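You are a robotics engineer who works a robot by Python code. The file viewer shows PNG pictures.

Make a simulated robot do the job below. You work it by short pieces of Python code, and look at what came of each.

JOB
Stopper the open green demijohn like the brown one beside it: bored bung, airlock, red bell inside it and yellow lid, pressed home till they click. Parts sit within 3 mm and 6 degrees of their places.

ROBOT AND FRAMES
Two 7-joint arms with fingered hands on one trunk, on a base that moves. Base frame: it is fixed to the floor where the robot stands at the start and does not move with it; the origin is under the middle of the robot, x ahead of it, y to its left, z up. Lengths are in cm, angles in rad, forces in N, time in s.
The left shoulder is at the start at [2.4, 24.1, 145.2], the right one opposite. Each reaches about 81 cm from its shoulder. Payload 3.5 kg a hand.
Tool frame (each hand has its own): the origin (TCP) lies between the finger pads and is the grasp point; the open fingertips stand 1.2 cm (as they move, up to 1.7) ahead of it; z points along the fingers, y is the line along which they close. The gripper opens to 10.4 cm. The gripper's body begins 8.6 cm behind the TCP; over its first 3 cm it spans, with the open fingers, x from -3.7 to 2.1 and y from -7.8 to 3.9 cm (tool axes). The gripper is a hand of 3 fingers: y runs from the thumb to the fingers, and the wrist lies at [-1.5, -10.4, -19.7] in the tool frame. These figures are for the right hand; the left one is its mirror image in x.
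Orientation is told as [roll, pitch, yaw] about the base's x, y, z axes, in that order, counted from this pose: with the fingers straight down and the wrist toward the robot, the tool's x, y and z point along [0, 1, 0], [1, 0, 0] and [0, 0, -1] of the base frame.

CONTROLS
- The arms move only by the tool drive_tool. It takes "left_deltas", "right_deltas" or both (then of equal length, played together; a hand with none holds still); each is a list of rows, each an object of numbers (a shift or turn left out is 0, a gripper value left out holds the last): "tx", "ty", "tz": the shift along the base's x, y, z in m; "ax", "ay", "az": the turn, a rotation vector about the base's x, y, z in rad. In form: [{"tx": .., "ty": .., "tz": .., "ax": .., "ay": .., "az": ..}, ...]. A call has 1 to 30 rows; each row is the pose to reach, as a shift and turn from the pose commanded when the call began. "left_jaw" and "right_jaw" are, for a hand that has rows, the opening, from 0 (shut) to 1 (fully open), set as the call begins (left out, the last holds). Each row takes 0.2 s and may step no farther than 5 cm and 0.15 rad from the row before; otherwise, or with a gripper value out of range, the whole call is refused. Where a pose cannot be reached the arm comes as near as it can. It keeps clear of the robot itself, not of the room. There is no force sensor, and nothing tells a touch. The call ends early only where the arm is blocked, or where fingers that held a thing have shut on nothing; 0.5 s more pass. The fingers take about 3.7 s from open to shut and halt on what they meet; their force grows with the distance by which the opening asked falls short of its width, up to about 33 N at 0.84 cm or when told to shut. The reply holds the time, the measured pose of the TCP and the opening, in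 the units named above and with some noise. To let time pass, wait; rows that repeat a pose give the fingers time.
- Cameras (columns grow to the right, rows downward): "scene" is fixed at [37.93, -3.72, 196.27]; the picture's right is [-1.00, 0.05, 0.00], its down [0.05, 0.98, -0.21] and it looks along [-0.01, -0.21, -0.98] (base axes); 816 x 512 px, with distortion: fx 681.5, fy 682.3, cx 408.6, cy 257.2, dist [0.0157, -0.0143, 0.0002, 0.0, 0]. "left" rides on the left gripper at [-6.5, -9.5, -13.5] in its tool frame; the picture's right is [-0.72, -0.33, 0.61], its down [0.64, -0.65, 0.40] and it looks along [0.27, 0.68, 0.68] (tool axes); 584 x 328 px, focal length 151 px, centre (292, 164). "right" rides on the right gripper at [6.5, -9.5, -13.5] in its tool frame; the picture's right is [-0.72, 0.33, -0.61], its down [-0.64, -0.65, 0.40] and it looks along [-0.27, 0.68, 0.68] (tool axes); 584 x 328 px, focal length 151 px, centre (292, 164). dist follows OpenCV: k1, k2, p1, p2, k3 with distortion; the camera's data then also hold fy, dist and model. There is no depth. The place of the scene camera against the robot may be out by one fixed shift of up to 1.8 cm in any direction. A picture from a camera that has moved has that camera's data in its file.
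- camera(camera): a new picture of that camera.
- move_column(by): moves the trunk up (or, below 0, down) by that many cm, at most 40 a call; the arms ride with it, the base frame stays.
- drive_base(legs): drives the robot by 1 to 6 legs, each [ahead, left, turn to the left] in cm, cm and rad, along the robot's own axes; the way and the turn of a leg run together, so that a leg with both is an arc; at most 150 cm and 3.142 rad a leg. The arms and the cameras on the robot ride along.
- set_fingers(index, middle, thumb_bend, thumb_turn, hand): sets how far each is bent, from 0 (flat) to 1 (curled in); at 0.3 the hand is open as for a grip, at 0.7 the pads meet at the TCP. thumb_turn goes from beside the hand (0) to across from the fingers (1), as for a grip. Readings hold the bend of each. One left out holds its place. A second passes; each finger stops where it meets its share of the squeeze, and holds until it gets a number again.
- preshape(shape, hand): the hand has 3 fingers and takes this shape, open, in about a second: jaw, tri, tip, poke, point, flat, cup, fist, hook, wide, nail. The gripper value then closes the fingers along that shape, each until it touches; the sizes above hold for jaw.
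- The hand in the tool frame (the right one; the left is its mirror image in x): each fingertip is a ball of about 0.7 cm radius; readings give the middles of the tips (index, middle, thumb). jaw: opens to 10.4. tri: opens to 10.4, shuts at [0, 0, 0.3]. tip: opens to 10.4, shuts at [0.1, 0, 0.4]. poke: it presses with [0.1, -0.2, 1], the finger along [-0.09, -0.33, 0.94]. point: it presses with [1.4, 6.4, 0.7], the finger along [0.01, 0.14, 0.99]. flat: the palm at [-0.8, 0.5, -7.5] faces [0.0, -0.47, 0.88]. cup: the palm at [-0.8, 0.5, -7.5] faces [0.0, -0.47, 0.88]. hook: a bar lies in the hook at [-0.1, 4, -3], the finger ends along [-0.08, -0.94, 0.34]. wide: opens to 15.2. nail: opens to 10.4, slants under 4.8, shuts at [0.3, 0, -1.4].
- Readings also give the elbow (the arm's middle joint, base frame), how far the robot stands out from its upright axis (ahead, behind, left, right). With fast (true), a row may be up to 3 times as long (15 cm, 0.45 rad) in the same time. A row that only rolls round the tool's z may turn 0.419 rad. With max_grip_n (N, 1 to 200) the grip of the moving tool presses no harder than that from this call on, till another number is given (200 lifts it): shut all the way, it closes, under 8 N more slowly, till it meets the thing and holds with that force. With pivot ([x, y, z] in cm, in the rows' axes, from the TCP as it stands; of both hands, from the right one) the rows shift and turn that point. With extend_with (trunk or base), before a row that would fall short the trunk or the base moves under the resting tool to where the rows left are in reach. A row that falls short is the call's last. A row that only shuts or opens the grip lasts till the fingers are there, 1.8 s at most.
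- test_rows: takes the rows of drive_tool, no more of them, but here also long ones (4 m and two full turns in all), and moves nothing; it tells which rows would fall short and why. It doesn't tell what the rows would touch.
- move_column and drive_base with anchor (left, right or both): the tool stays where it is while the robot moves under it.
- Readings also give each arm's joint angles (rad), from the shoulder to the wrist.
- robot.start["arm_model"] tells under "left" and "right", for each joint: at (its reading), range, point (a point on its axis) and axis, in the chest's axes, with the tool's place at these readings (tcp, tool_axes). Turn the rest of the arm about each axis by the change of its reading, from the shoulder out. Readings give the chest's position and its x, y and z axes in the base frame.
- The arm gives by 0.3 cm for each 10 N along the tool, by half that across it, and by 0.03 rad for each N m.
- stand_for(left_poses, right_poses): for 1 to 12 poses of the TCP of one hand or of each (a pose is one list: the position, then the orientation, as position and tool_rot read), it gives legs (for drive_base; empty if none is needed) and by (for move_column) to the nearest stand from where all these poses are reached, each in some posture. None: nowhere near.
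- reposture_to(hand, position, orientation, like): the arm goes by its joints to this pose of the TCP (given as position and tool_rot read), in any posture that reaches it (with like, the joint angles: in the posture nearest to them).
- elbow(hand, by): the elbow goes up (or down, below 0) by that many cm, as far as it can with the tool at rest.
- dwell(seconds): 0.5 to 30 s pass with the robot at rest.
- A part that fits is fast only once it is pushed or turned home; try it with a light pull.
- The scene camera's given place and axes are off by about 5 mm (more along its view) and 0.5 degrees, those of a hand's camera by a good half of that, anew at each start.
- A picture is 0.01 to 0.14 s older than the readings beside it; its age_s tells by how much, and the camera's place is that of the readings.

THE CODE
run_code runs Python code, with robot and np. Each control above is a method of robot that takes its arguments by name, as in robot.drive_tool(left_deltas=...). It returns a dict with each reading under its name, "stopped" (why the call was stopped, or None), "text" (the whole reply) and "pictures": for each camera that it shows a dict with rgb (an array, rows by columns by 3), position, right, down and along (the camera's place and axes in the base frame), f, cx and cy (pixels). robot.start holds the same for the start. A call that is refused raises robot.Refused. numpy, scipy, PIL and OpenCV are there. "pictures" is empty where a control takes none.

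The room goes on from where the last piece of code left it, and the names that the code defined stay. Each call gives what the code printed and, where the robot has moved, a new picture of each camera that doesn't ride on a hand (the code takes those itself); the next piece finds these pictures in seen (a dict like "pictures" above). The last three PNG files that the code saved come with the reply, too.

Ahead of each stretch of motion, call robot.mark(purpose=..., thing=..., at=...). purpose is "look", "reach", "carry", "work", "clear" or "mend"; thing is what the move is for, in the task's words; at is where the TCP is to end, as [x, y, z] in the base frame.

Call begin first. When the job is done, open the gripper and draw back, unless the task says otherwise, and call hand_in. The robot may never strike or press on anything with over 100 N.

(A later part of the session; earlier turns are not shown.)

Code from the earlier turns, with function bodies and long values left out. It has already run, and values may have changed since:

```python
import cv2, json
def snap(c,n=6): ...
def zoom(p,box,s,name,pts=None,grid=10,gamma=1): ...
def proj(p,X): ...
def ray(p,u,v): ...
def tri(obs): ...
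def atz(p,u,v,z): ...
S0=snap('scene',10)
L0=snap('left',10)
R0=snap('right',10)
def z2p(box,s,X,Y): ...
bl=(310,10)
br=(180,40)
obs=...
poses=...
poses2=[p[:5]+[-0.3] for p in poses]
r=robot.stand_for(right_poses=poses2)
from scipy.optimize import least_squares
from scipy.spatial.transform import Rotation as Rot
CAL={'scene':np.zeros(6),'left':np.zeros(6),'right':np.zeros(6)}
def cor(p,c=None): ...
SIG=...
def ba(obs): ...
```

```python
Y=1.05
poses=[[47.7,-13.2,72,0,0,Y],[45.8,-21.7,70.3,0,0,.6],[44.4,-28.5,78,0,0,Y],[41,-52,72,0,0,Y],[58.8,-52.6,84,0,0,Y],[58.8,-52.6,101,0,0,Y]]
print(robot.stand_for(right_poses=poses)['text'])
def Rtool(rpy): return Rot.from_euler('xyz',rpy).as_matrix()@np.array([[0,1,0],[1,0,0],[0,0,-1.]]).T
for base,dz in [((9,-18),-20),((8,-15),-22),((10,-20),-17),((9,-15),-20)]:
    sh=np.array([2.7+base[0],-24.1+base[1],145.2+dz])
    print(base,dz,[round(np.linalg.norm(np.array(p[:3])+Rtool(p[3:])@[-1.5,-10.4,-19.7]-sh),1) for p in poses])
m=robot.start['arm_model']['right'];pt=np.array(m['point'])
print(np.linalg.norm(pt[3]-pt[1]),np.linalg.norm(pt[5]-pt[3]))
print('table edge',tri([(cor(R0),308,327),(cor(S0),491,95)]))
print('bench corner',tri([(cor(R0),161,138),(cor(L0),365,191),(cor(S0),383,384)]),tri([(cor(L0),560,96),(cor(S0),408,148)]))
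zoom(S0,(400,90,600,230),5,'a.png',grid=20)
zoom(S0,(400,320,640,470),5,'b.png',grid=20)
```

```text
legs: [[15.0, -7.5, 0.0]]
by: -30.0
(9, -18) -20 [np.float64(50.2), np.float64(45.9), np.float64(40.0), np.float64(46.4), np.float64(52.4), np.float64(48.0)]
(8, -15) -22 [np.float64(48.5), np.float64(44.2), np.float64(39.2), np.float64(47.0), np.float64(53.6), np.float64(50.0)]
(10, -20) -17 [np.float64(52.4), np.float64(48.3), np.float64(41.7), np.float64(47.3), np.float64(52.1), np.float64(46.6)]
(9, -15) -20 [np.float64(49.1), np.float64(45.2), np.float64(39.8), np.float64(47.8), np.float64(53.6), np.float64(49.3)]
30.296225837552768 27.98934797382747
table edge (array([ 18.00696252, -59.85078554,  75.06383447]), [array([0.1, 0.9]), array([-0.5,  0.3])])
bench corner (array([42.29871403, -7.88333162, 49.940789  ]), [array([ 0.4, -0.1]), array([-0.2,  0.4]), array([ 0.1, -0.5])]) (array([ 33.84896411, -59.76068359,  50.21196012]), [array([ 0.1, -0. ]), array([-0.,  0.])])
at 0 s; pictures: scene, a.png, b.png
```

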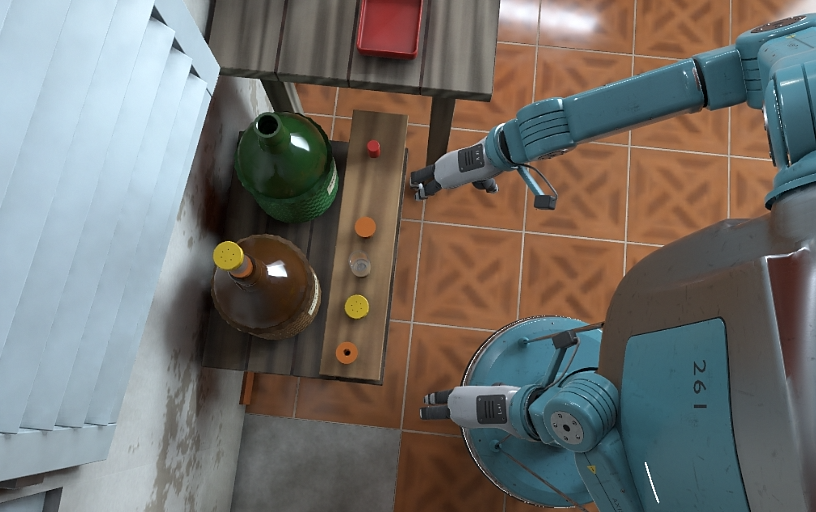

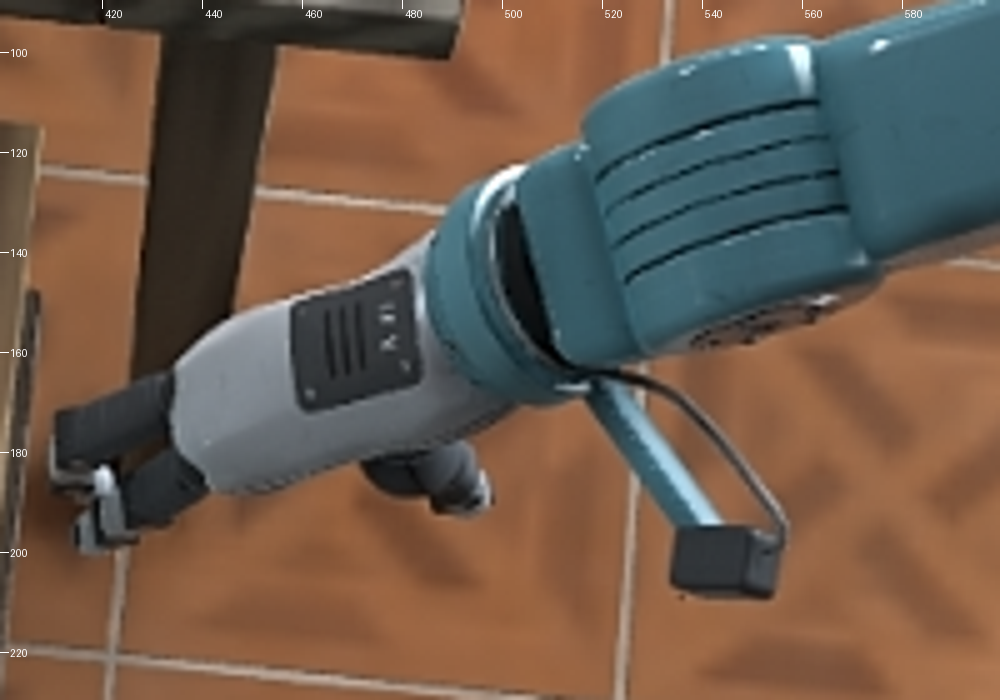

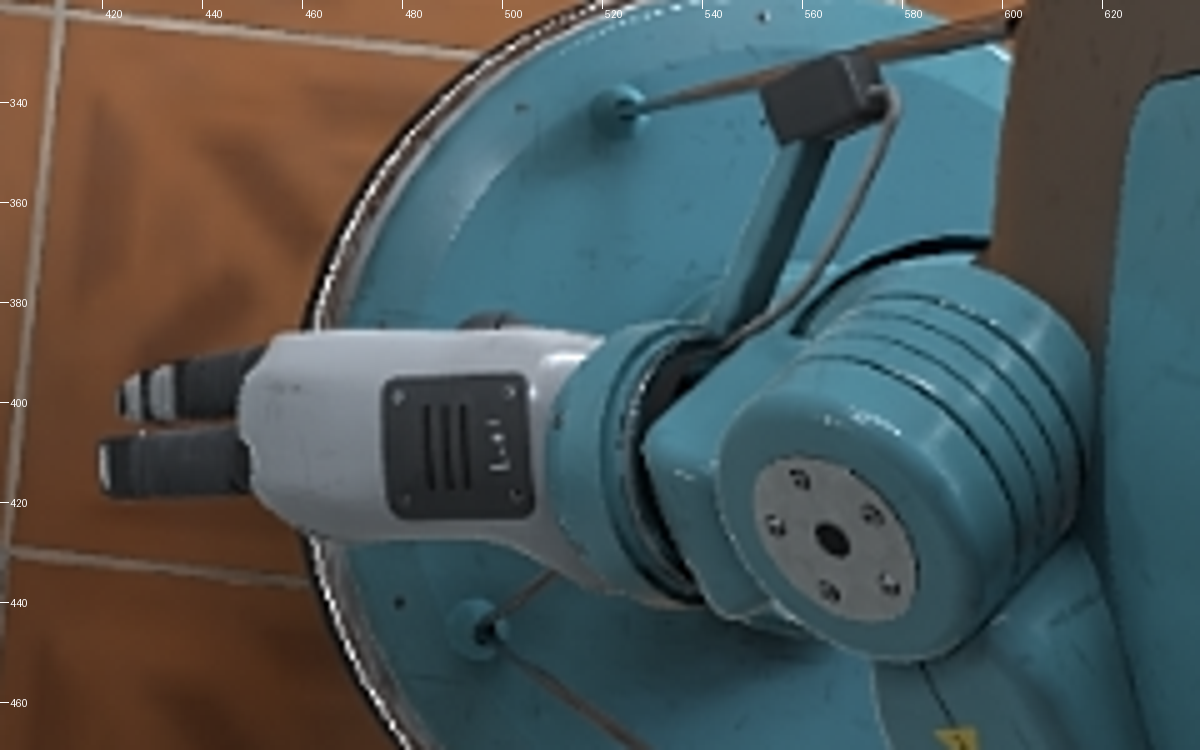

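```python
a=robot.camera(camera='right');b=robot.camera(camera='right')
print(a['text']);print(np.abs(a['pictures']['right']['rgb'].astype(int)-b['pictures']['right']['rgb']).mean())
def fk(q,h='right'):
    m=robot.start['arm_model'][h];R=np.eye(3);t=np.zeros(3);J=[]
    for qi,a0,p,ax in zip(q,m['at'],m['point'],m['axis']):
        p=np.array(p);J.append(R@p+t);Ri=Rot.from_rotvec(np.array(ax)/np.linalg.norm(ax)*(qi-a0)).as_matrix()
        t=t+R@(p-Ri@p);R=R@Ri
    return R@m['tcp']+t,R@np.array(m['tool_axes']).T,np.array(J)
def ik(pose,chest,q0,h='right'):
    rg=np.array(robot.start['arm_model'][h]['range']);Rt=Rtool(pose[3:]);mid=rg.mean(1)
    def f(q):
        p,R,_=fk(q,h);return np.r_[p+chest-pose[:3],30*Rot.from_matrix(R@Rt.T).as_rotvec(),.1*(q-q0)]
    s=least_squares(f,q0,bounds=(rg[:,0]+.05,rg[:,1]-.05));return s.x,np.abs(s.fun[:6]).max(),fk(s.x,h)[2][3]+chest
q=np.array(robot.start['right_joint angles'])
for p in poses:
    q,e,el=ik(np.array(p),np.array([9.5,-18,125.3]),q);print(q.round(2),round(e,2),el.round(0))
def rows_for(dp,dr,n):
    s=np.arange(1,n+1)/n;s=s*s*(3-2*s)
    return [dict(tx=float(dp[0]*k/100),ty=float(dp[1]*k/100),tz=float(dp[2]*k/100),ax=float(dr[0]*k),ay=float(dr[1]*k),az=float(dr[2]*k)) for k in s]
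lr=rows_for(np.array([23,22,100])-[28.1,-3.6,97.6],[0,0,-.7],16)
rr=rows_for(np.array([38.3,4.3,104])-[27.5,-36.3,91.5],[0,0,1.05],16)
print(robot.test_rows(left_deltas=lr,right_deltas=rr)['text'])
```

```text
taken
2.761030947210157
[ 0.27 -0.03 -0.67  1.26  0.45 -0.9  -0.52] 0.0 [ 22. -39.  97.]
[-0.03 -0.01 -0.43  1.52  0.11 -0.86 -0.22] 0.0 [ 13. -40.  95.]
[ 0.04  0.32 -0.43  1.82  0.67 -1.17 -0.62] 0.0 [ 15. -50.  96.]
[-0.15  0.57  0.02  1.49  1.22 -1.13 -1.33] 0.0 [ 11. -58. 100.]
[ 0.54  0.54 -0.13  1.09  1.13 -1.4  -1.22] 0.0 [ 27. -57. 104.]
[ 0.72  0.65 -0.11  1.4   1.21 -1.72 -0.88] 0.0 [ 30. -60. 109.]
every row is in reach
left fingertips at the last pose, as now bent (base frame): [[27.1, 17.8, 99.7], [28.3, 19.0, 99.6], [18.5, 25.8, 99.8]]
right fingertips at the last pose, as now bent (base frame): [[40.6, 9.7, 103.8], [42.2, 8.9, 103.7], [35.4, -0.8, 103.9]]
at 0 s; pictures: scene
```

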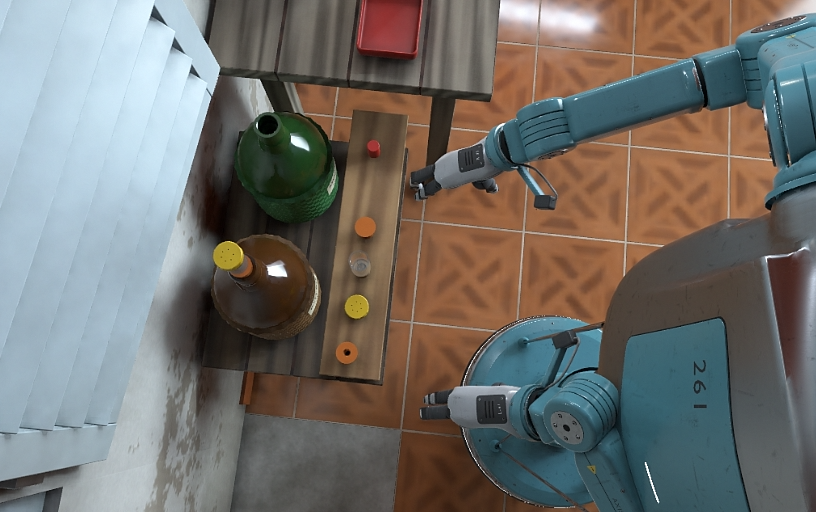

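```python
def show(r,h='right'):
    print('t',r['t'],'stopped',r['stopped'],'pos',r[h+'_position'],'rot',r[h+'_tool_rot'],'open',r[h+'_opening'],'tips',r[h+'_fingertips'],'bend',r[h+'_bend'])
_snap=snap
def snap(c,n=8):
    q=_snap(c,n);q['cam']=c;return q
robot.mark(purpose='reach',thing='bored bung',at=[47.7,-13.2,72.5])
r=robot.drive_base(legs=[[9,-18,0]]);print(r['text'])
S1=snap('scene');L1=snap('left');R1=snap('right')
zoom(L1,(0,0,584,328),2,'a.png',grid=50);zoom(R1,(0,0,584,328),2,'b.png',grid=50)
print(L1['position'],R1['position'])
```

```text
t: 2.6
left_position: [37.24, -21.36, 97.53]
left_tool_rot: [0.001, -0.001, -0.004]
left_opening: 10.39
left_shape: jaw
left_bend: [0.3, 0.3, 0.3, 0.97]
left_fingertips: [[-0.58, 5.79, 0.24], [1.05, 5.97, 0.4], [0.05, -5.91, 0.29]]
left_joint angles: [0.192, 0.099, -1.239, 1.773, -0.408, -1.522, 1.23]
left_elbow: [17.95, 6.77, 115.41]
right_position: [36.41, -53.85, 91.58]
right_tool_rot: [0.001, -0.001, -0.002]
right_opening: 10.37
right_shape: jaw
right_bend: [0.3, 0.3, 0.3, 0.97]
right_fingertips: [[0.59, 5.73, 0.33], [-1.12, 5.91, 0.48], [-0.06, -5.93, 0.14]]
right_joint angles: [-0.548, 0.567, 0.01, 1.857, 0.349, -0.628, 0.246]
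right_elbow: [0.15, -57.73, 121.89]
trunk travel left (down, up): [-54.6, 20.8]
robot x, y, heading: [8.99, -17.5, -0.001]
stands out: [35.8, 24.0, 30.4, 47.1]
chest position: [9.53, -17.63, 145.17]
chest axes: [[0.9999, -0.0034, -0.0129], [0.0034, 1.0, 0.0008], [0.0129, -0.0008, 0.9999]]
[ 27.84 -27.66 110.9 ] [ 26.79 -47.55 105.09]
at 3 s; pictures: scene, a.png, b.png
```

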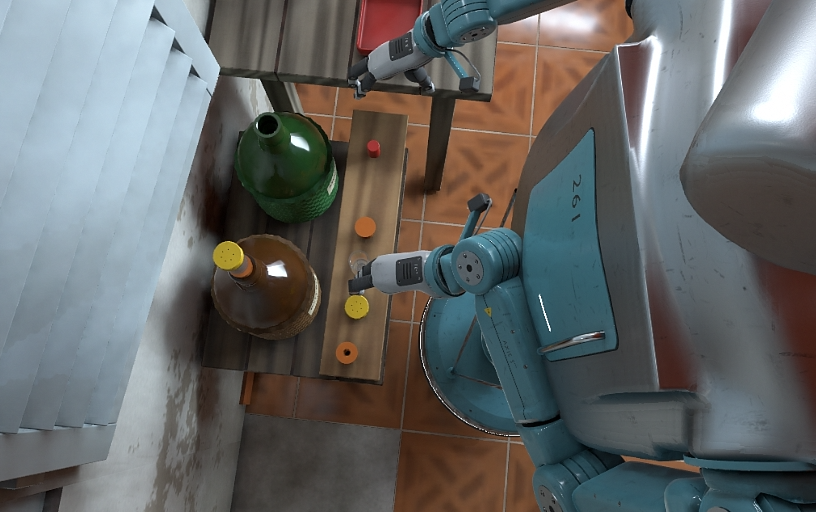

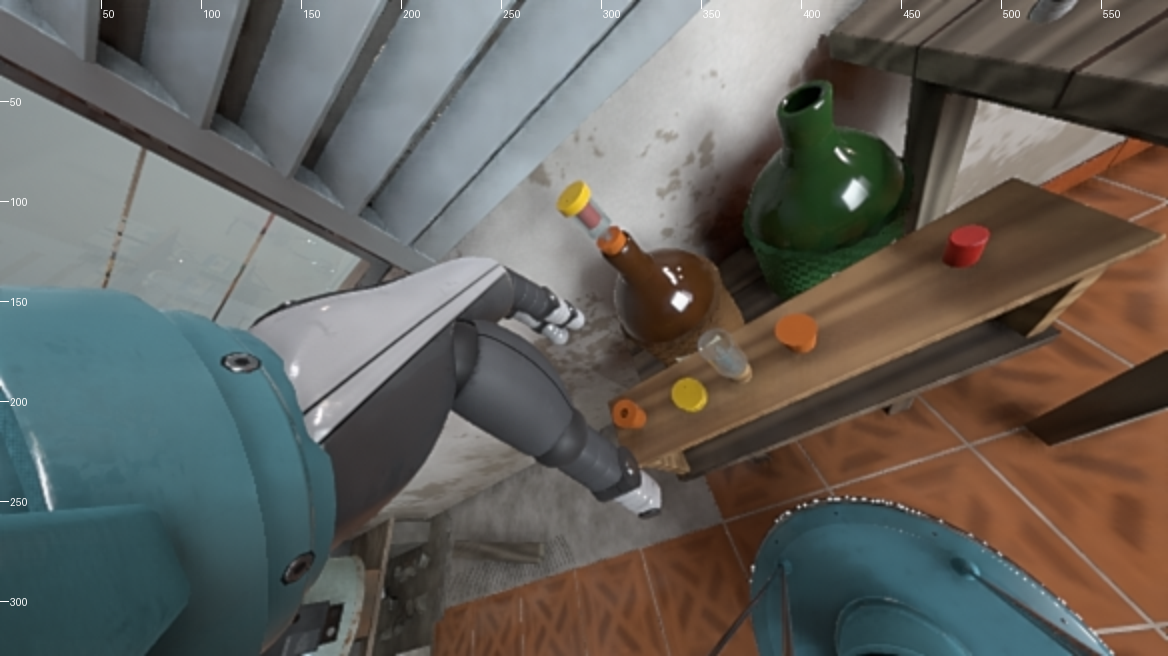

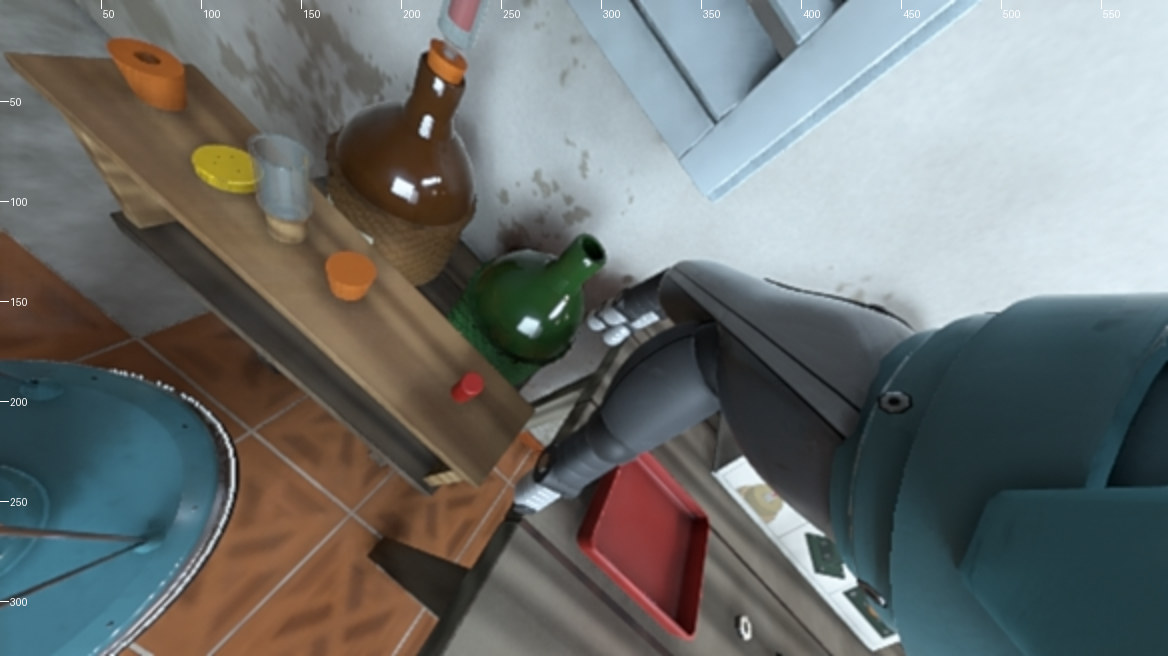

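```python
from scipy.ndimage import map_coordinates
TH=np.linspace(0,2*np.pi,96,endpoint=False);CIR=np.stack([np.cos(TH),np.sin(TH),0*TH],1)
def rings(c,prof,R=None):
    X=np.concatenate([CIR*r+[0,0,dz] for r,dz in prof])
    if R is not None: X=X@R.T
    return X+np.array(c)
def edges(p,X,w=2.2,minc=18,step=1.2,keep=None):
    uv=proj(p,X);h=cv2.convexHull(uv.astype(np.float32))[:,0].astype(float)
    h=np.vstack([h,h[:1]]);seg=np.diff(h,axis=0);L=np.linalg.norm(seg,axis=1);s=np.r_[0,np.cumsum(L)]
    img=p['rgb'].astype(float);out=[];c=h.mean(0)
    for t in np.arange(0,s[-1],step):
        i=np.searchsorted(s,t,side='right')-1;d=seg[i]/L[i];q=h[i]+d*(t-s[i]);n=np.array([d[1],-d[0]])
        if n@(q-c)<0:n=-n
        if not(3<q[0]<img.shape[1]-4 and 3<q[1]<img.shape[0]-4):continue
        a=np.linspace(-w,w,23);pp=q+a[:,None]*n
        col=np.stack([map_coordinates(img[...,k],[pp[:,1],pp[:,0]],order=1) for k in range(3)],1)
        ci,co=col[:3].mean(0),col[-3:].mean(0);dd=co-ci
        if np.linalg.norm(dd)<minc:continue
        if keep is not None and not keep(q,n,ci,co):continue
        g=(col-ci)@dd/(dd@dd)
        if g.min()<-.3 or g.max()>1.3: continue
        k=np.where((g[:-1]<.5)&(g[1:]>=.5))[0]
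        if len(k)!=1:continue
        k=k[0];e=q+n*(a[k]+(a[1]-a[0])*(.5-g[k])/(g[k+1]-g[k]));out.append(np.r_[e,n])
    return np.array(out).reshape(-1,4)
def eres(p,X,E):
    return (E[:,:2]*E[:,2:]).sum(1)-(proj(p,X)@E[:,2:].T).max(0)
V={'S0':S0,'L0':L0,'R0':R0,'L1':L1,'R1':R1}
nk=tri([(cor(S0),*z2p((200,95),6,408,179)),(cor(L1),401.5,48.5),(cor(R1),294.5,124.5)]);print(nk)
G=dict(zs=69.6,bx=47.7,by=-13.15,bh=3.7,br=1.98,br0=1.5,sx=43.24,sy=-36.03,lx=45.76,ly=-21.66,lh=1.2,lr=2.2,rx=41,ry=-51.87,rh=3.8,rr=1.17,
       ox=63.4,oy=-27.5,olz=93.82,obz=85.9,nx=nk[0][0],ny=nk[0][1],nz=nk[0][2],nr=1.75,hr=.55)
MOD={'bung':lambda g:rings([g['bx'],g['by'],g['zs']],[(g['br0'],0),(g['br'],g['bh'])]),
'hole':lambda g:rings([g['bx'],g['by'],g['zs']],[(g['hr'],g['bh'])]),
'solid':lambda g:rings([g['sx'],g['sy'],g['zs']],[(g['br0'],0),(g['br'],g['bh'])]),
'lid':lambda g:rings([g['lx'],g['ly'],g['zs']],[(g['lr'],0),(g['lr'],g['lh'])]),
'bell':lambda g:rings([g['rx'],g['ry'],g['zs']],[(g['rr'],0),(g['rr'],g['rh'])]),
'olid':lambda g:rings([g['ox'],g['oy'],g['olz']],[(g['lr'],0),(g['lr'],-g['lh'])]),
'neck':lambda g:rings([g['nx'],g['ny'],g['nz']],[(g['nr'],0)]),
}
WID={'hole':1.2,'neck':1.3}
USE={'S0':['bung','hole','solid','lid','bell','olid','neck'],'L0':['bung','solid','lid','bell','olid'],'R0':['bung','solid','lid','olid'],
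'L1':['bung','solid','lid','bell','olid','neck'],'R1':['bung','hole','solid','lid','bell','neck']}
DV={}
def cv(v,C=None,D=None):
    C=CAL if C is None else C;D=DV if D is None else D
    return cor(V[v],C[V[v]['cam']]+D.get(v,0))
PTS={'sh2':[('R0',*z2p((290,0),4,411,537)),('S0',*z2p((90,0),5,655,340))],'sh2b':[('R0',*z2p((290,0),4,369,479)),('S0',*z2p((90,0),5,610,484)),('R1',339,79)],'sh1':[('L0',*z2p((90,0),4,600,365)),('S0',106,459)]}
for k,o in PTS.items():
    X=tri([(cv(v),a,b) for v,a,b in o])[0]
    for i in range(3):G[k+str(i)]=X[i]
KEEP={};FIX={};G0=dict(G)
def fit(iters=3,verbose=True):
    for it in range(iters):
        E={(v,o):edges(cv(v),MOD[o](G),w=WID.get(o,2.2),keep=KEEP.get((v,o),KEEP.get(o))) for v in USE for o in USE[v]}
        E.update(FIX)
        E={k:e for k,e in E.items() if len(e)>3}
        gk=list(G);cs=list(CAL);vs=[v for v in USE if V[v]['cam']!='scene'];gp=np.array([G[k] for k in gk])
        def un(x):
            n=len(gk);return dict(zip(gk,x[:n])),{c:x[n+6*i:n+6*i+6] for i,c in enumerate(cs)},{v:x[n+18+6*i:n+24+6*i] for i,v in enumerate(vs)}
        def f(x):
            g,C,D=un(x);r=[(x[:len(gk)]-gp)/5]+[C[c]/SIG[c] for c in cs]+[D[v]/np.array([.05]*3+[.0015]*3) for v in vs]
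            cam={v:cv(v,C,D) for v in USE};M={o:MOD[o](g) for o in set(k[1] for k in E)}
            for (v,o),e in E.items():
                z=eres(cam[v],M[o],e)/.25;z=np.sign(z)*np.sqrt(2*np.log1p(z*z/2));r.append(z*min(1,np.sqrt(10/len(e))))
            for k,o in PTS.items():
                for v,a,b in o:r.append((proj(cam[v],[g[k+str(i)] for i in range(3)])[0]-[a,b])/.5)
            return np.concatenate(r)
        x0=np.concatenate([gp]+[CAL[c] for c in cs]+[DV.get(v,np.zeros(6)) for v in vs])
        s=least_squares(f,x0,x_scale='jac',max_nfev=12)
        g,C,D=un(s.x);G.update(g);CAL.update(C);DV.update(D)
    sd=np.sqrt(np.diag(np.linalg.inv(s.jac.T@s.jac)))
    if verbose:
        print(', '.join(f'{k}={G[k]:.2f}±{sd[i]:.2f}' for i,k in enumerate(gk)))
        for c in cs:print(c,CAL[c].round(4))
        print('; '.join(f'{v}/{o} n{len(e)} {np.median(eres(cv(v),MOD[o](G),e)):.2f}±{eres(cv(v),MOD[o](G),e).std():.2f}' for (v,o),e in E.items()))
import time;t0=time.time();fit(4);print(time.time()-t0)
zoom(R1,(110,55,175,130),12,'a.png');zoom(L1,(335,155,390,200),16,'b.png');zoom(R1,(195,0,255,60),14,'c.png')
```

```text
(array([ 58.74156168, -52.28504111,  84.150656  ]), [array([0.3, 1.9]), array([ 0.4, -0.2]), array([1.1, 0.3])])
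zs=70.88±0.29, bx=47.11±0.28, by=-13.17±0.23, bh=3.54±0.03, br=1.91±0.01, br0=1.43±0.02, sx=42.87±0.27, sy=-35.67±0.22, lx=45.16±0.28, ly=-21.52±0.22, lh=1.15±0.03, lr=2.13±0.01, rx=40.67±0.27, ry=-51.19±0.24, rh=3.55±0.05, rr=1.13±0.01, ox=62.89±0.29, oy=-27.22±0.23, olz=94.37±0.27, obz=85.90±5.00, nx=58.38±0.29, ny=-51.88±0.25, nz=84.87±0.27, nr=1.76±0.02, hr=0.57±0.01, sh20=63.18±0.31, sh21=-56.64±0.28, sh22=96.72±0.30, sh2b0=64.63±0.31, sh2b1=-51.89±0.26, sh2b2=96.58±0.28, sh10=78.97±0.35, sh11=1.21±0.28, sh12=96.53±0.34
scene [ 0.3298 -0.0494  1.4461 -0.0011  0.0077  0.0041]
left [ 0.0173 -0.0998 -0.1755  0.0028 -0.0018 -0.0047]
right [-0.0859 -0.0925  0.0158  0.0043 -0.0027  0.    ]
S0/bung n58 0.06±0.20; S0/hole n17 -0.05±0.20; S0/solid n54 -0.06±0.46; S0/lid n55 0.04±0.35; S0/bell n42 0.07±0.22; S0/olid n69 -0.03±0.44; S0/neck n46 0.06±0.19; L0/bung n41 0.08±0.47; L0/solid n61 0.16±0.49; L0/lid n39 0.01±0.43; L0/bell n72 0.08±0.28; L0/olid n47 -0.07±0.14; R0/bung n53 -0.11±0.16; R0/solid n44 0.01±0.50; R0/lid n46 0.06±0.30; R0/olid n42 -0.10±0.17; L1/bung n41 0.05±0.16; L1/solid n54 0.01±0.39; L1/lid n45 0.02±0.21; L1/bell n60 -0.04±0.18; L1/olid n45 -0.06±0.16; L1/neck n40 -0.08±0.32; R1/bung n101 -0.05±0.19; R1/hole n22 0.09±0.17; R1/solid n65 0.05±0.10; R1/lid n80 0.15±0.25; R1/bell n40 -0.13±0.21; R1/neck n31 0.07±0.26
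5.308156251907349
at 3 s; pictures: a.png, b.png, c.png
```

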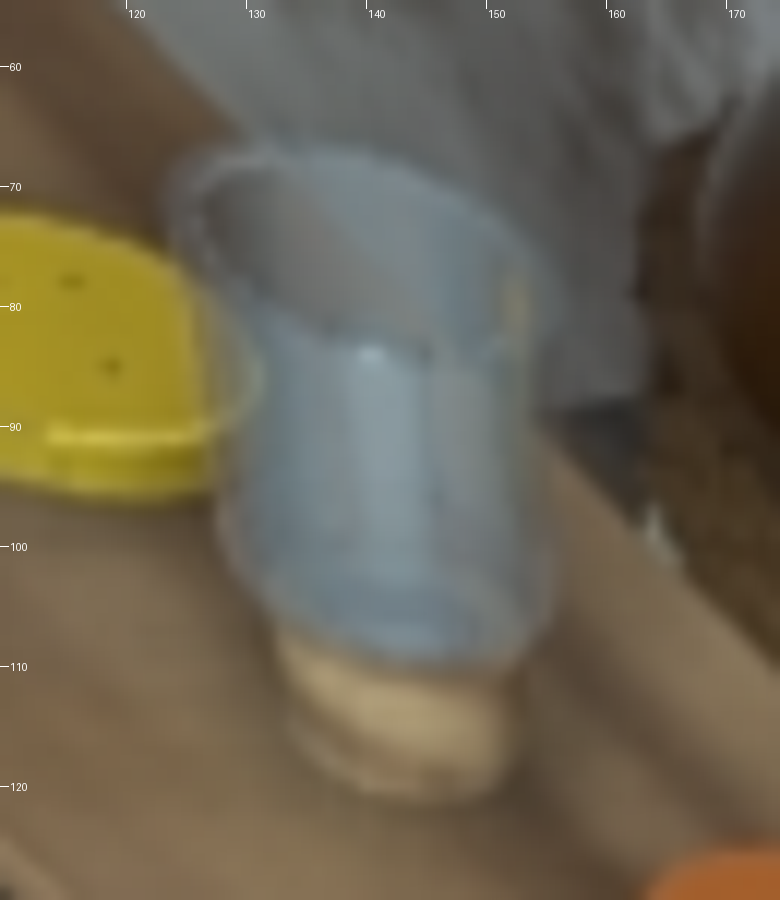

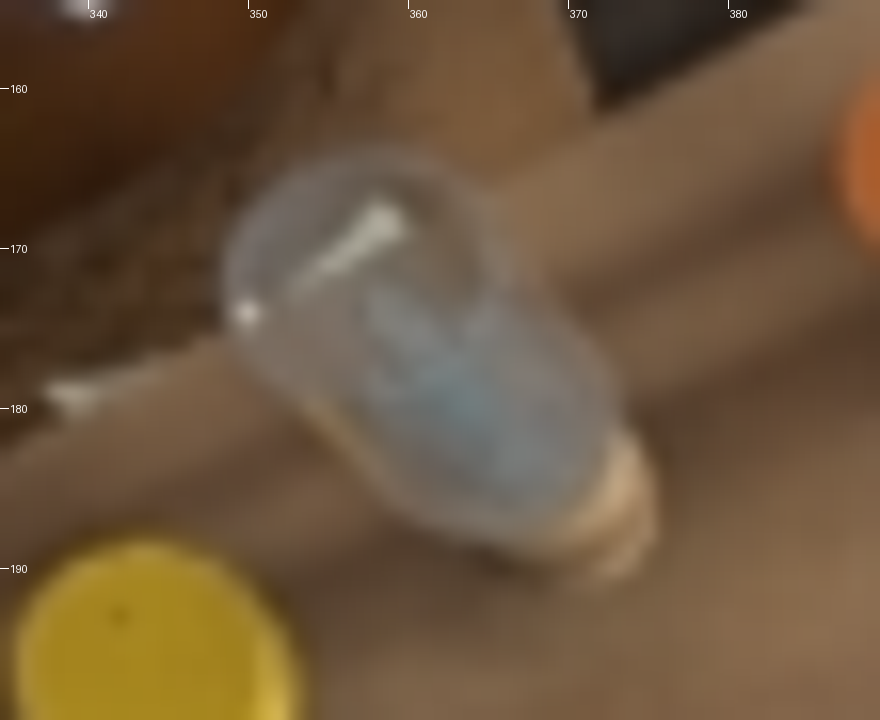

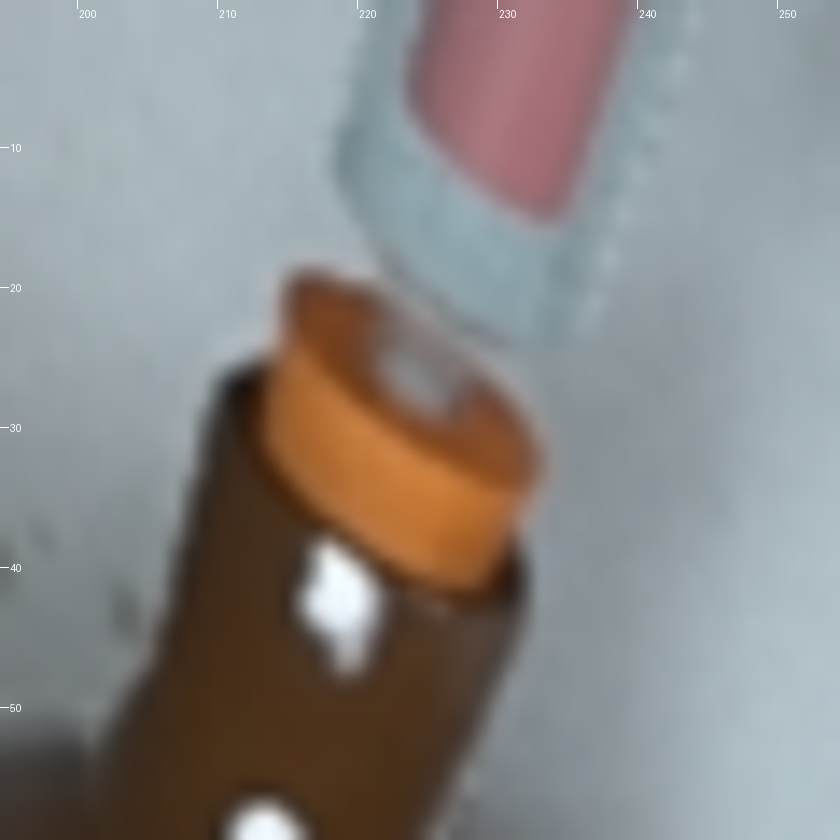

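```python
robot.mark(purpose='reach',thing='bored bung',at=[47.1,-13.2,73.9])
lr=rows_for(np.array([31,5,101])-np.array(r['left_position']),[0,0,-.7],15)
rr=rows_for(np.array([47.0,-13.1,103])-np.array(r['right_position']),[0,0,1.05],15)
print(robot.test_rows(left_deltas=lr,right_deltas=rr)['text'][:60])
r=robot.drive_tool(left_deltas=lr,right_deltas=rr,right_jaw=0.62);show(r);show(r,'left')
V['R2']=snap('right');V['L2']=snap('left')
if not r['stopped']:
    r=robot.move_column(by=-20);print(r['text'])
    V['R3']=snap('right');V['L3']=snap('left')
    zoom(V['R2'],(0,0,584,328),2,'a.png',grid=50);zoom(V['R3'],(0,0,584,328),2,'b.png',grid=50);zoom(V['L3'],(0,0,584,328),2,'c.png',grid=50)
```

```text
every row is in reach
left fingertips at the last pose, as n
t 6.0 stopped None pos [47.11, -13.14, 102.97] rot [-0.003, 0.002, 1.047] open 6.51 tips [[0.63, 3.93, 0.48], [-1.07, 3.9, 0.41], [0.03, -4.03, 0.34]] bend [0.45, 0.45, 0.45, 0.99]
t 6.0 stopped None pos [30.83, 5.04, 101.21] rot [0.001, -0.004, -0.699] open 10.39 tips [[-0.58, 5.79, 0.24], [1.05, 5.97, 0.4], [0.05, -5.91, 0.29]] bend [0.3, 0.3, 0.3, 0.97]
t: 9.0
left_position: [30.89, 5.09, 80.97]
left_tool_rot: [-0.007, 0.003, -0.7]
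left_opening: 10.39
left_shape: jaw
left_bend: [0.3, 0.3, 0.3, 0.97]
left_fingertips: [[-0.58, 5.79, 0.24], [1.05, 5.97, 0.4], [0.05, -5.91, 0.29]]
left_joint angles: [-0.19, 1.295, -0.85, 2.386, -0.037, -0.614, 0.808]
left_elbow: [13.38, 35.05, 114.73]
right_position: [46.9, -13.28, 83.05]
right_tool_rot: [-0.003, 0.001, 1.047]
right_opening: 6.51
right_shape: jaw
right_bend: [0.45, 0.45, 0.45, 0.99]
right_fingertips: [[0.63, 3.93, 0.48], [-1.07, 3.9, 0.41], [0.03, -4.03, 0.34]]
right_joint angles: [0.463, 0.19, -0.916, 1.785, 0.463, -1.204, -0.07]
right_elbow: [26.81, -45.18, 97.67]
trunk travel left (down, up): [-34.6, 40.8]
robot x, y, heading: [9.01, -17.54, -0.001]
stands out: [43.1, 24.0, 59.5, 33.9]
chest position: [12.35, -17.63, 125.14]
chest axes: [[0.9957, -0.0034, -0.0926], [0.0034, 1.0, 0.0], [0.0926, -0.0003, 0.9957]]
at 9 s; pictures: scene, a.png, b.png, c.png
```

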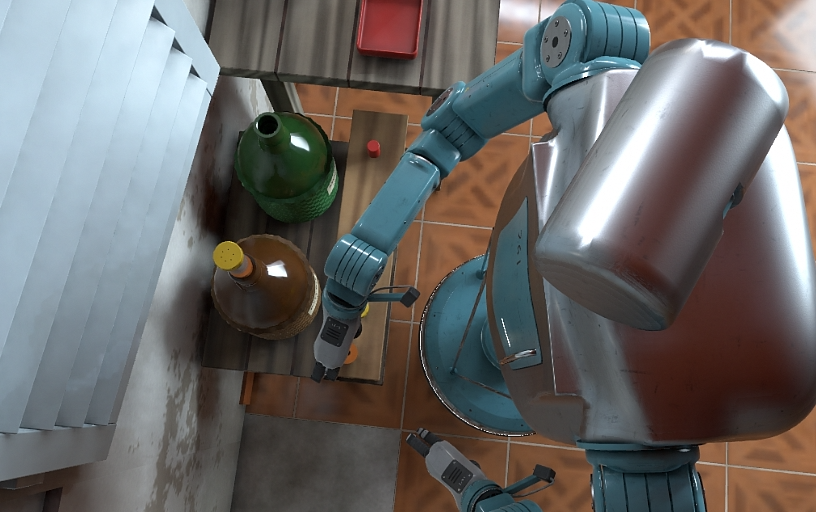

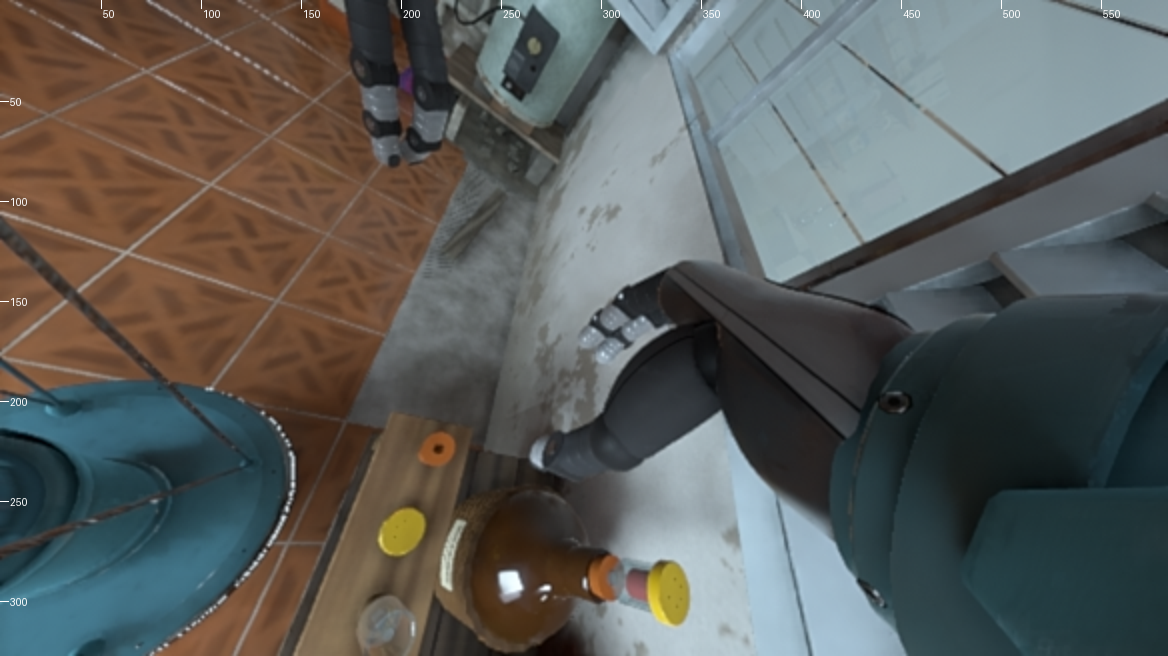

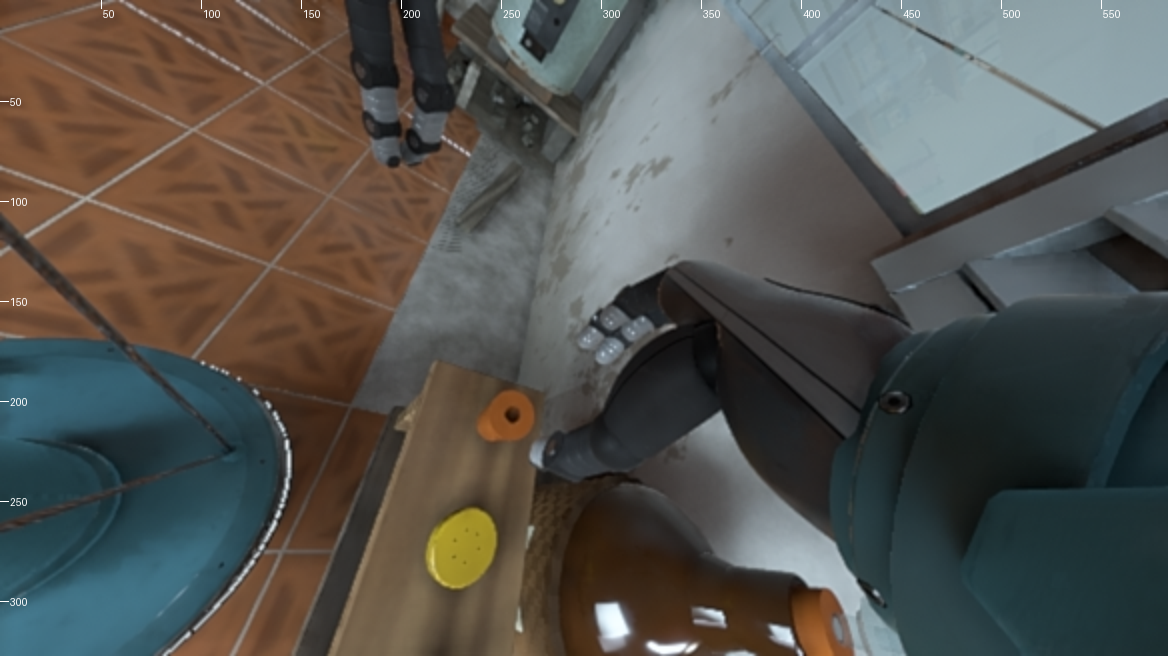

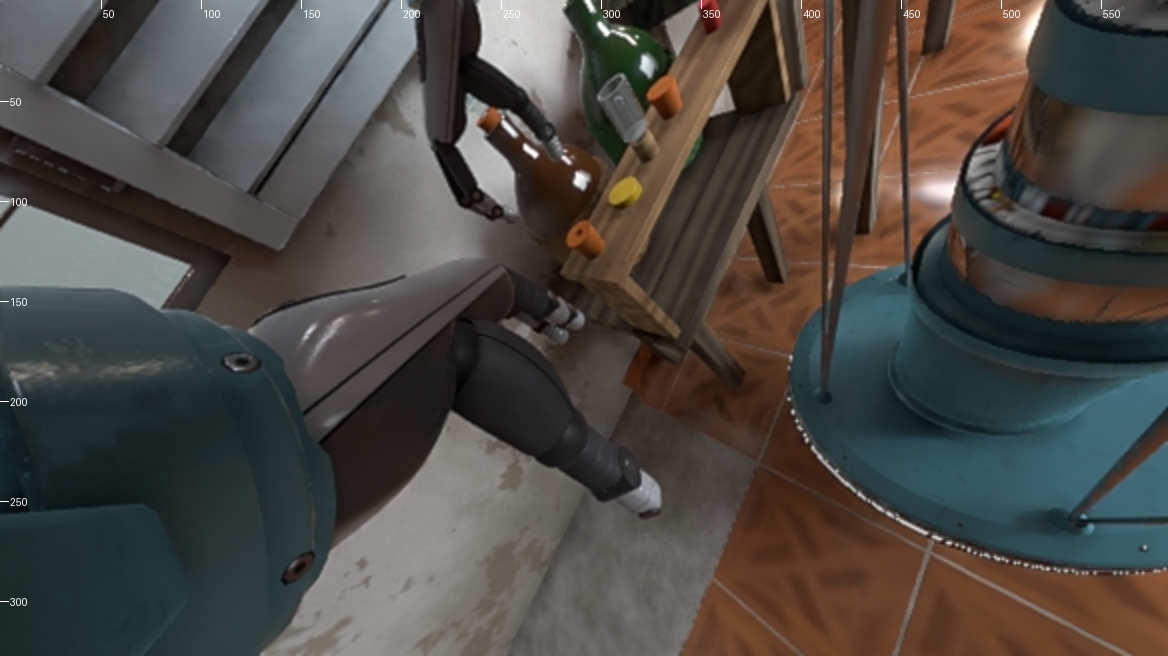

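```python
USE.update({'R2':['bung','hole','lid','olid'],'R3':['bung','hole','lid'],'L3':['bung','lid','solid'],'L2':['bung','lid','solid','bell']})
fit(4)
zoom(V['R3'],(220,130,340,250),8,'a.png',pts=proj(cv('R3'),MOD['bung'](G))[::4]);zoom(V['L3'],(200,0,360,140),7,'b.png',gamma=.7);zoom(V['L2'],(200,50,380,210),6,'c.png',gamma=.7)
```

```text
zs=70.76±0.25, bx=46.85±0.08, by=-13.07±0.08, bh=3.58±0.03, br=1.91±0.01, br0=1.43±0.01, sx=42.65±0.09, sy=-35.62±0.09, lx=44.94±0.08, ly=-21.44±0.08, lh=1.13±0.02, lr=2.15±0.01, rx=40.50±0.11, ry=-51.19±0.11, rh=3.54±0.05, rr=1.14±0.01, ox=62.73±0.12, oy=-27.10±0.11, olz=94.23±0.25, obz=85.90±5.00, nx=58.25±0.13, ny=-51.79±0.13, nz=84.82±0.25, nr=1.77±0.01, hr=0.59±0.01, sh20=63.08±0.17, sh21=-56.58±0.17, sh22=96.63±0.28, sh2b0=64.53±0.17, sh2b1=-51.82±0.15, sh2b2=96.50±0.26, sh10=78.80±0.18, sh11=1.41±0.16, sh12=96.33±0.32
scene [ 0.4423  0.0801  1.3347 -0.0005  0.0087  0.0017]
left [-0.0041 -0.0129 -0.247   0.0001  0.0004 -0.0045]
right [-0.1785 -0.0283 -0.1634  0.0018 -0.0026 -0.0012]
S0/bung n58 0.07±0.22; S0/hole n18 -0.04±0.18; S0/solid n53 -0.11±0.45; S0/lid n54 -0.03±0.36; S0/bell n42 0.06±0.22; S0/olid n69 -0.05±0.43; S0/neck n46 -0.01±0.19; L0/bung n41 0.07±0.48; L0/solid n61 0.10±0.52; L0/lid n39 -0.03±0.43; L0/bell n72 0.08±0.29; L0/olid n48 -0.08±0.14; R0/bung n53 -0.14±0.17; R0/solid n44 0.01±0.51; R0/lid n46 0.04±0.31; R0/olid n42 -0.09±0.17; L1/bung n41 0.04±0.16; L1/solid n54 -0.01±0.39; L1/lid n45 0.00±0.21; L1/bell n59 -0.01±0.19; L1/olid n45 -0.08±0.16; L1/neck n42 0.04±0.36; R1/bung n102 -0.13±0.15; R1/hole n24 0.09±0.14; R1/solid n65 0.01±0.09; R1/lid n80 0.09±0.30; R1/bell n40 -0.08±0.21; R1/neck n31 0.11±0.27; R2/bung n46 0.10±0.13; R2/hole n14 -0.14±0.08; R2/lid n54 0.26±0.20; R2/olid n74 -0.07±0.19; R3/bung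 n71 -0.03±0.20; R3/hole n19 0.07±0.07; R3/lid n97 0.10±0.49; L3/bung n48 0.14±0.31; L3/lid n41 0.03±0.31; L3/solid n50 0.20±0.23; L2/bung n35 0.17±0.34; L2/lid n29 -0.03±0.50; L2/solid n35 0.15±0.48; L2/bell n29 -0.04±0.41
at 9 s; pictures: a.png, b.png, c.png
```

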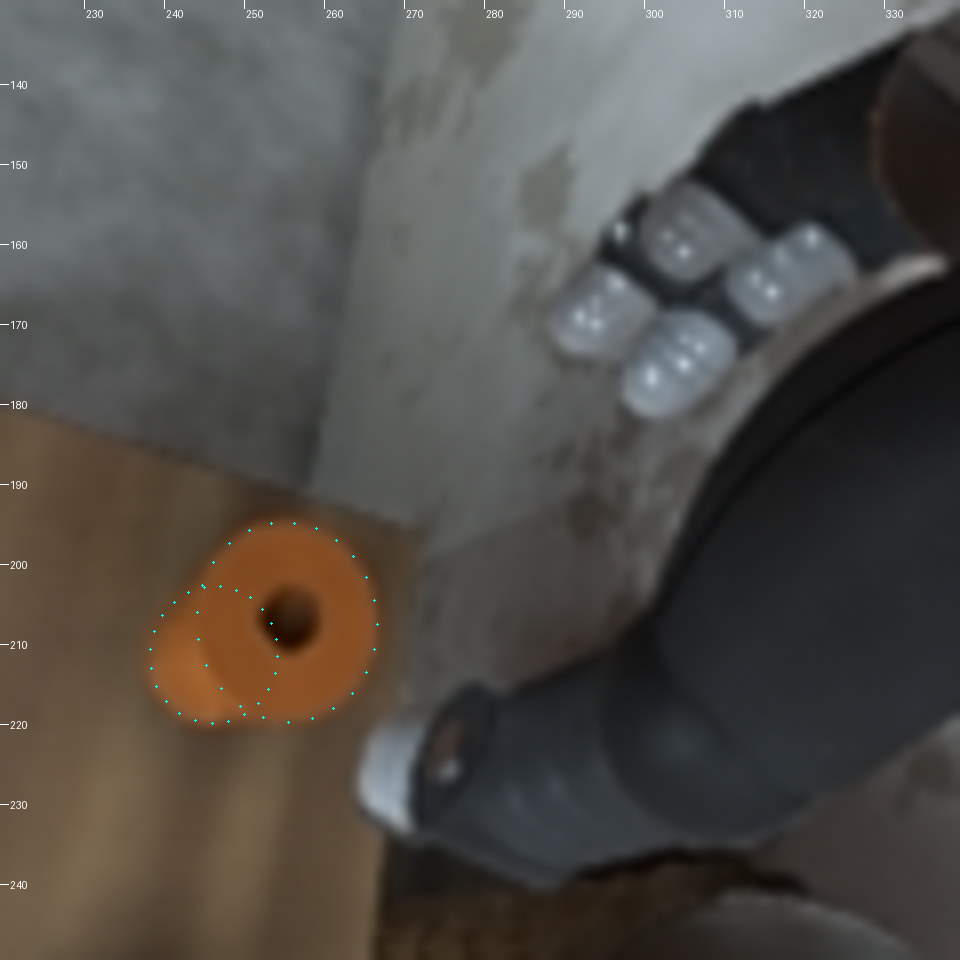

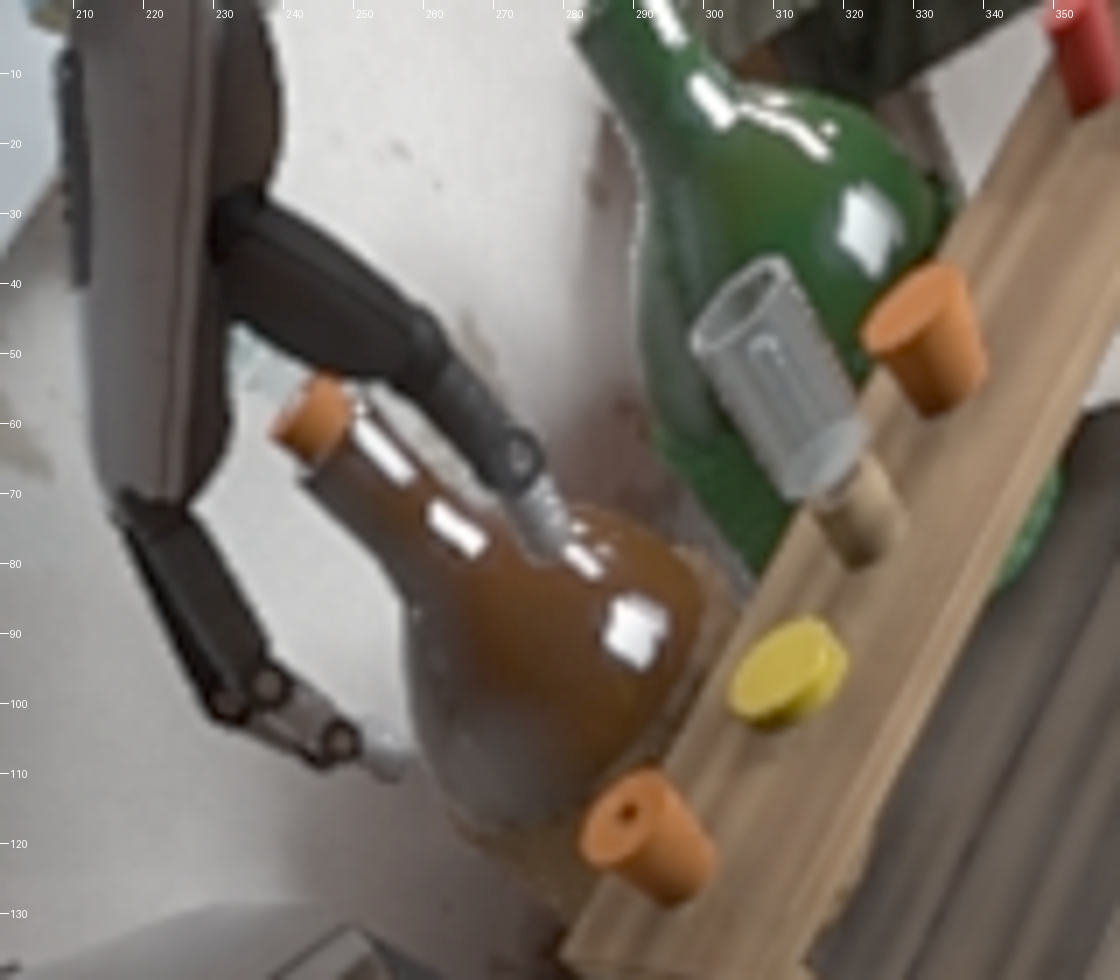

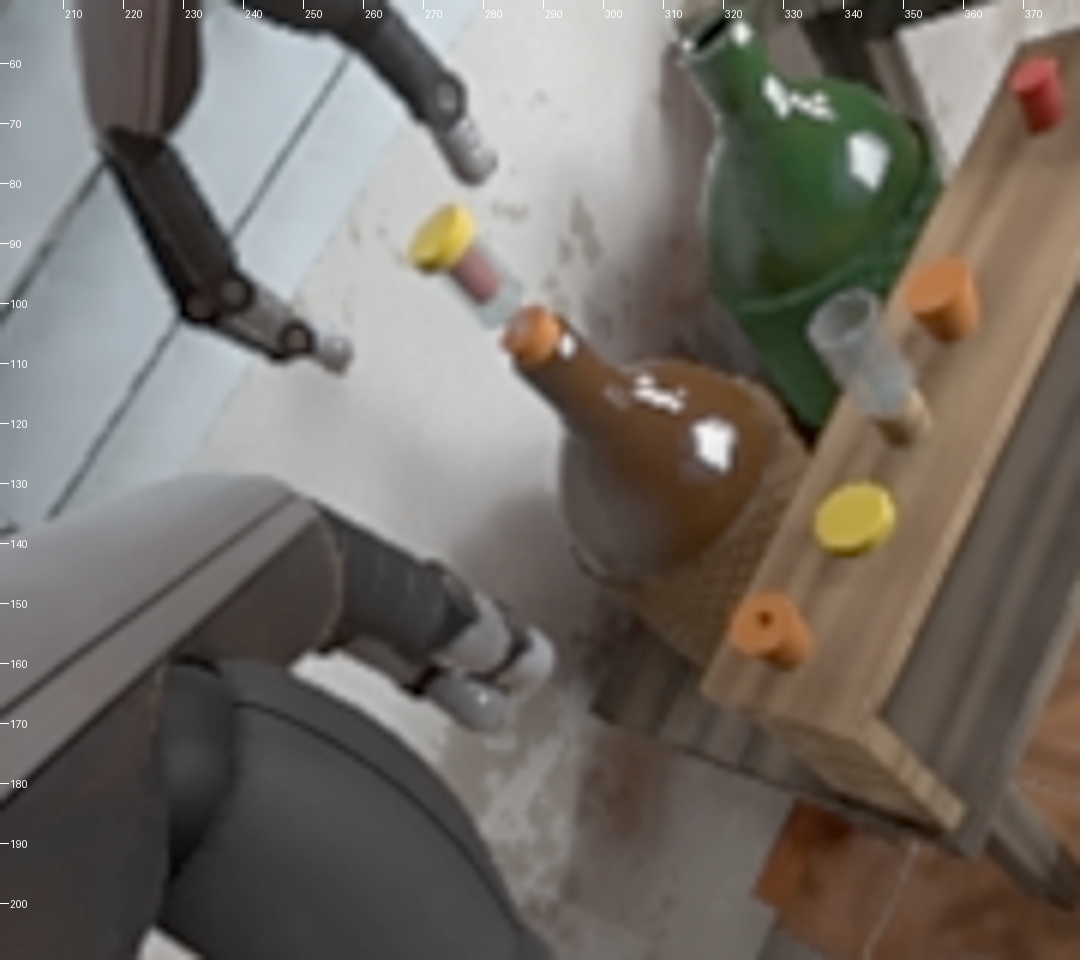

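```python
def tool(r,h='right'): return np.array(r[h+'_position']),Rtool(r[h+'_tool_rot'])
def ball(p,c,rad=.7):
    d=c-p['position'];d/=np.linalg.norm(d);a=np.cross(d,[0,0,1.]);a/=np.linalg.norm(a);b=np.cross(d,a)
    return c+rad*(np.outer(np.cos(TH[::6]),a)+np.outer(np.sin(TH[::6]),b))
def tips(r,h='right'):
    t,R=tool(r,h);return t+np.array(r[h+'_fingertips'])@R.T
r3=r
for v,rr_ in (('R0',robot.start),('R3',r3)):
    t,R=tool(rr_);print(R.T@(V[v]['position']-t),R.T@V[v]['along'],R.T@V[v]['right'],R.T@(cv(v)['position']-t))
p=cv('R3');zoom(p,(255,145,335,240),10,'a.png',pts=np.vstack([proj(p,ball(p,c)) for c in tips(r)]))
p=cv('L2');zoom(p,(220,55,300,125),12,'b.png',pts=np.vstack([proj(p,ball(p,c+np.array([47.11,-13.14,102.97])-tool(r)[0])) for c in tips(r)]))
p=cv('R3');zoom(p,(165,30,235,95),12,'c.png',pts=np.vstack([proj(p,ball(p,c)) for c in tips(r,'left')]))
```

```text
[  6.35913147  -9.71448144 -13.51029228] [-0.27214748  0.68276499  0.67801757] [-0.71977476  0.32322797 -0.61432354] [  6.58593831  -9.85240662 -13.5280205 ]
[  6.56456411  -9.59125699 -13.5001699 ] [-0.267766    0.68439118  0.6781223 ] [-0.71957156  0.3260721  -0.61317043] [  6.76136201  -9.75017974 -13.48657499]
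at 9 s; pictures: a.png, b.png, c.png
```

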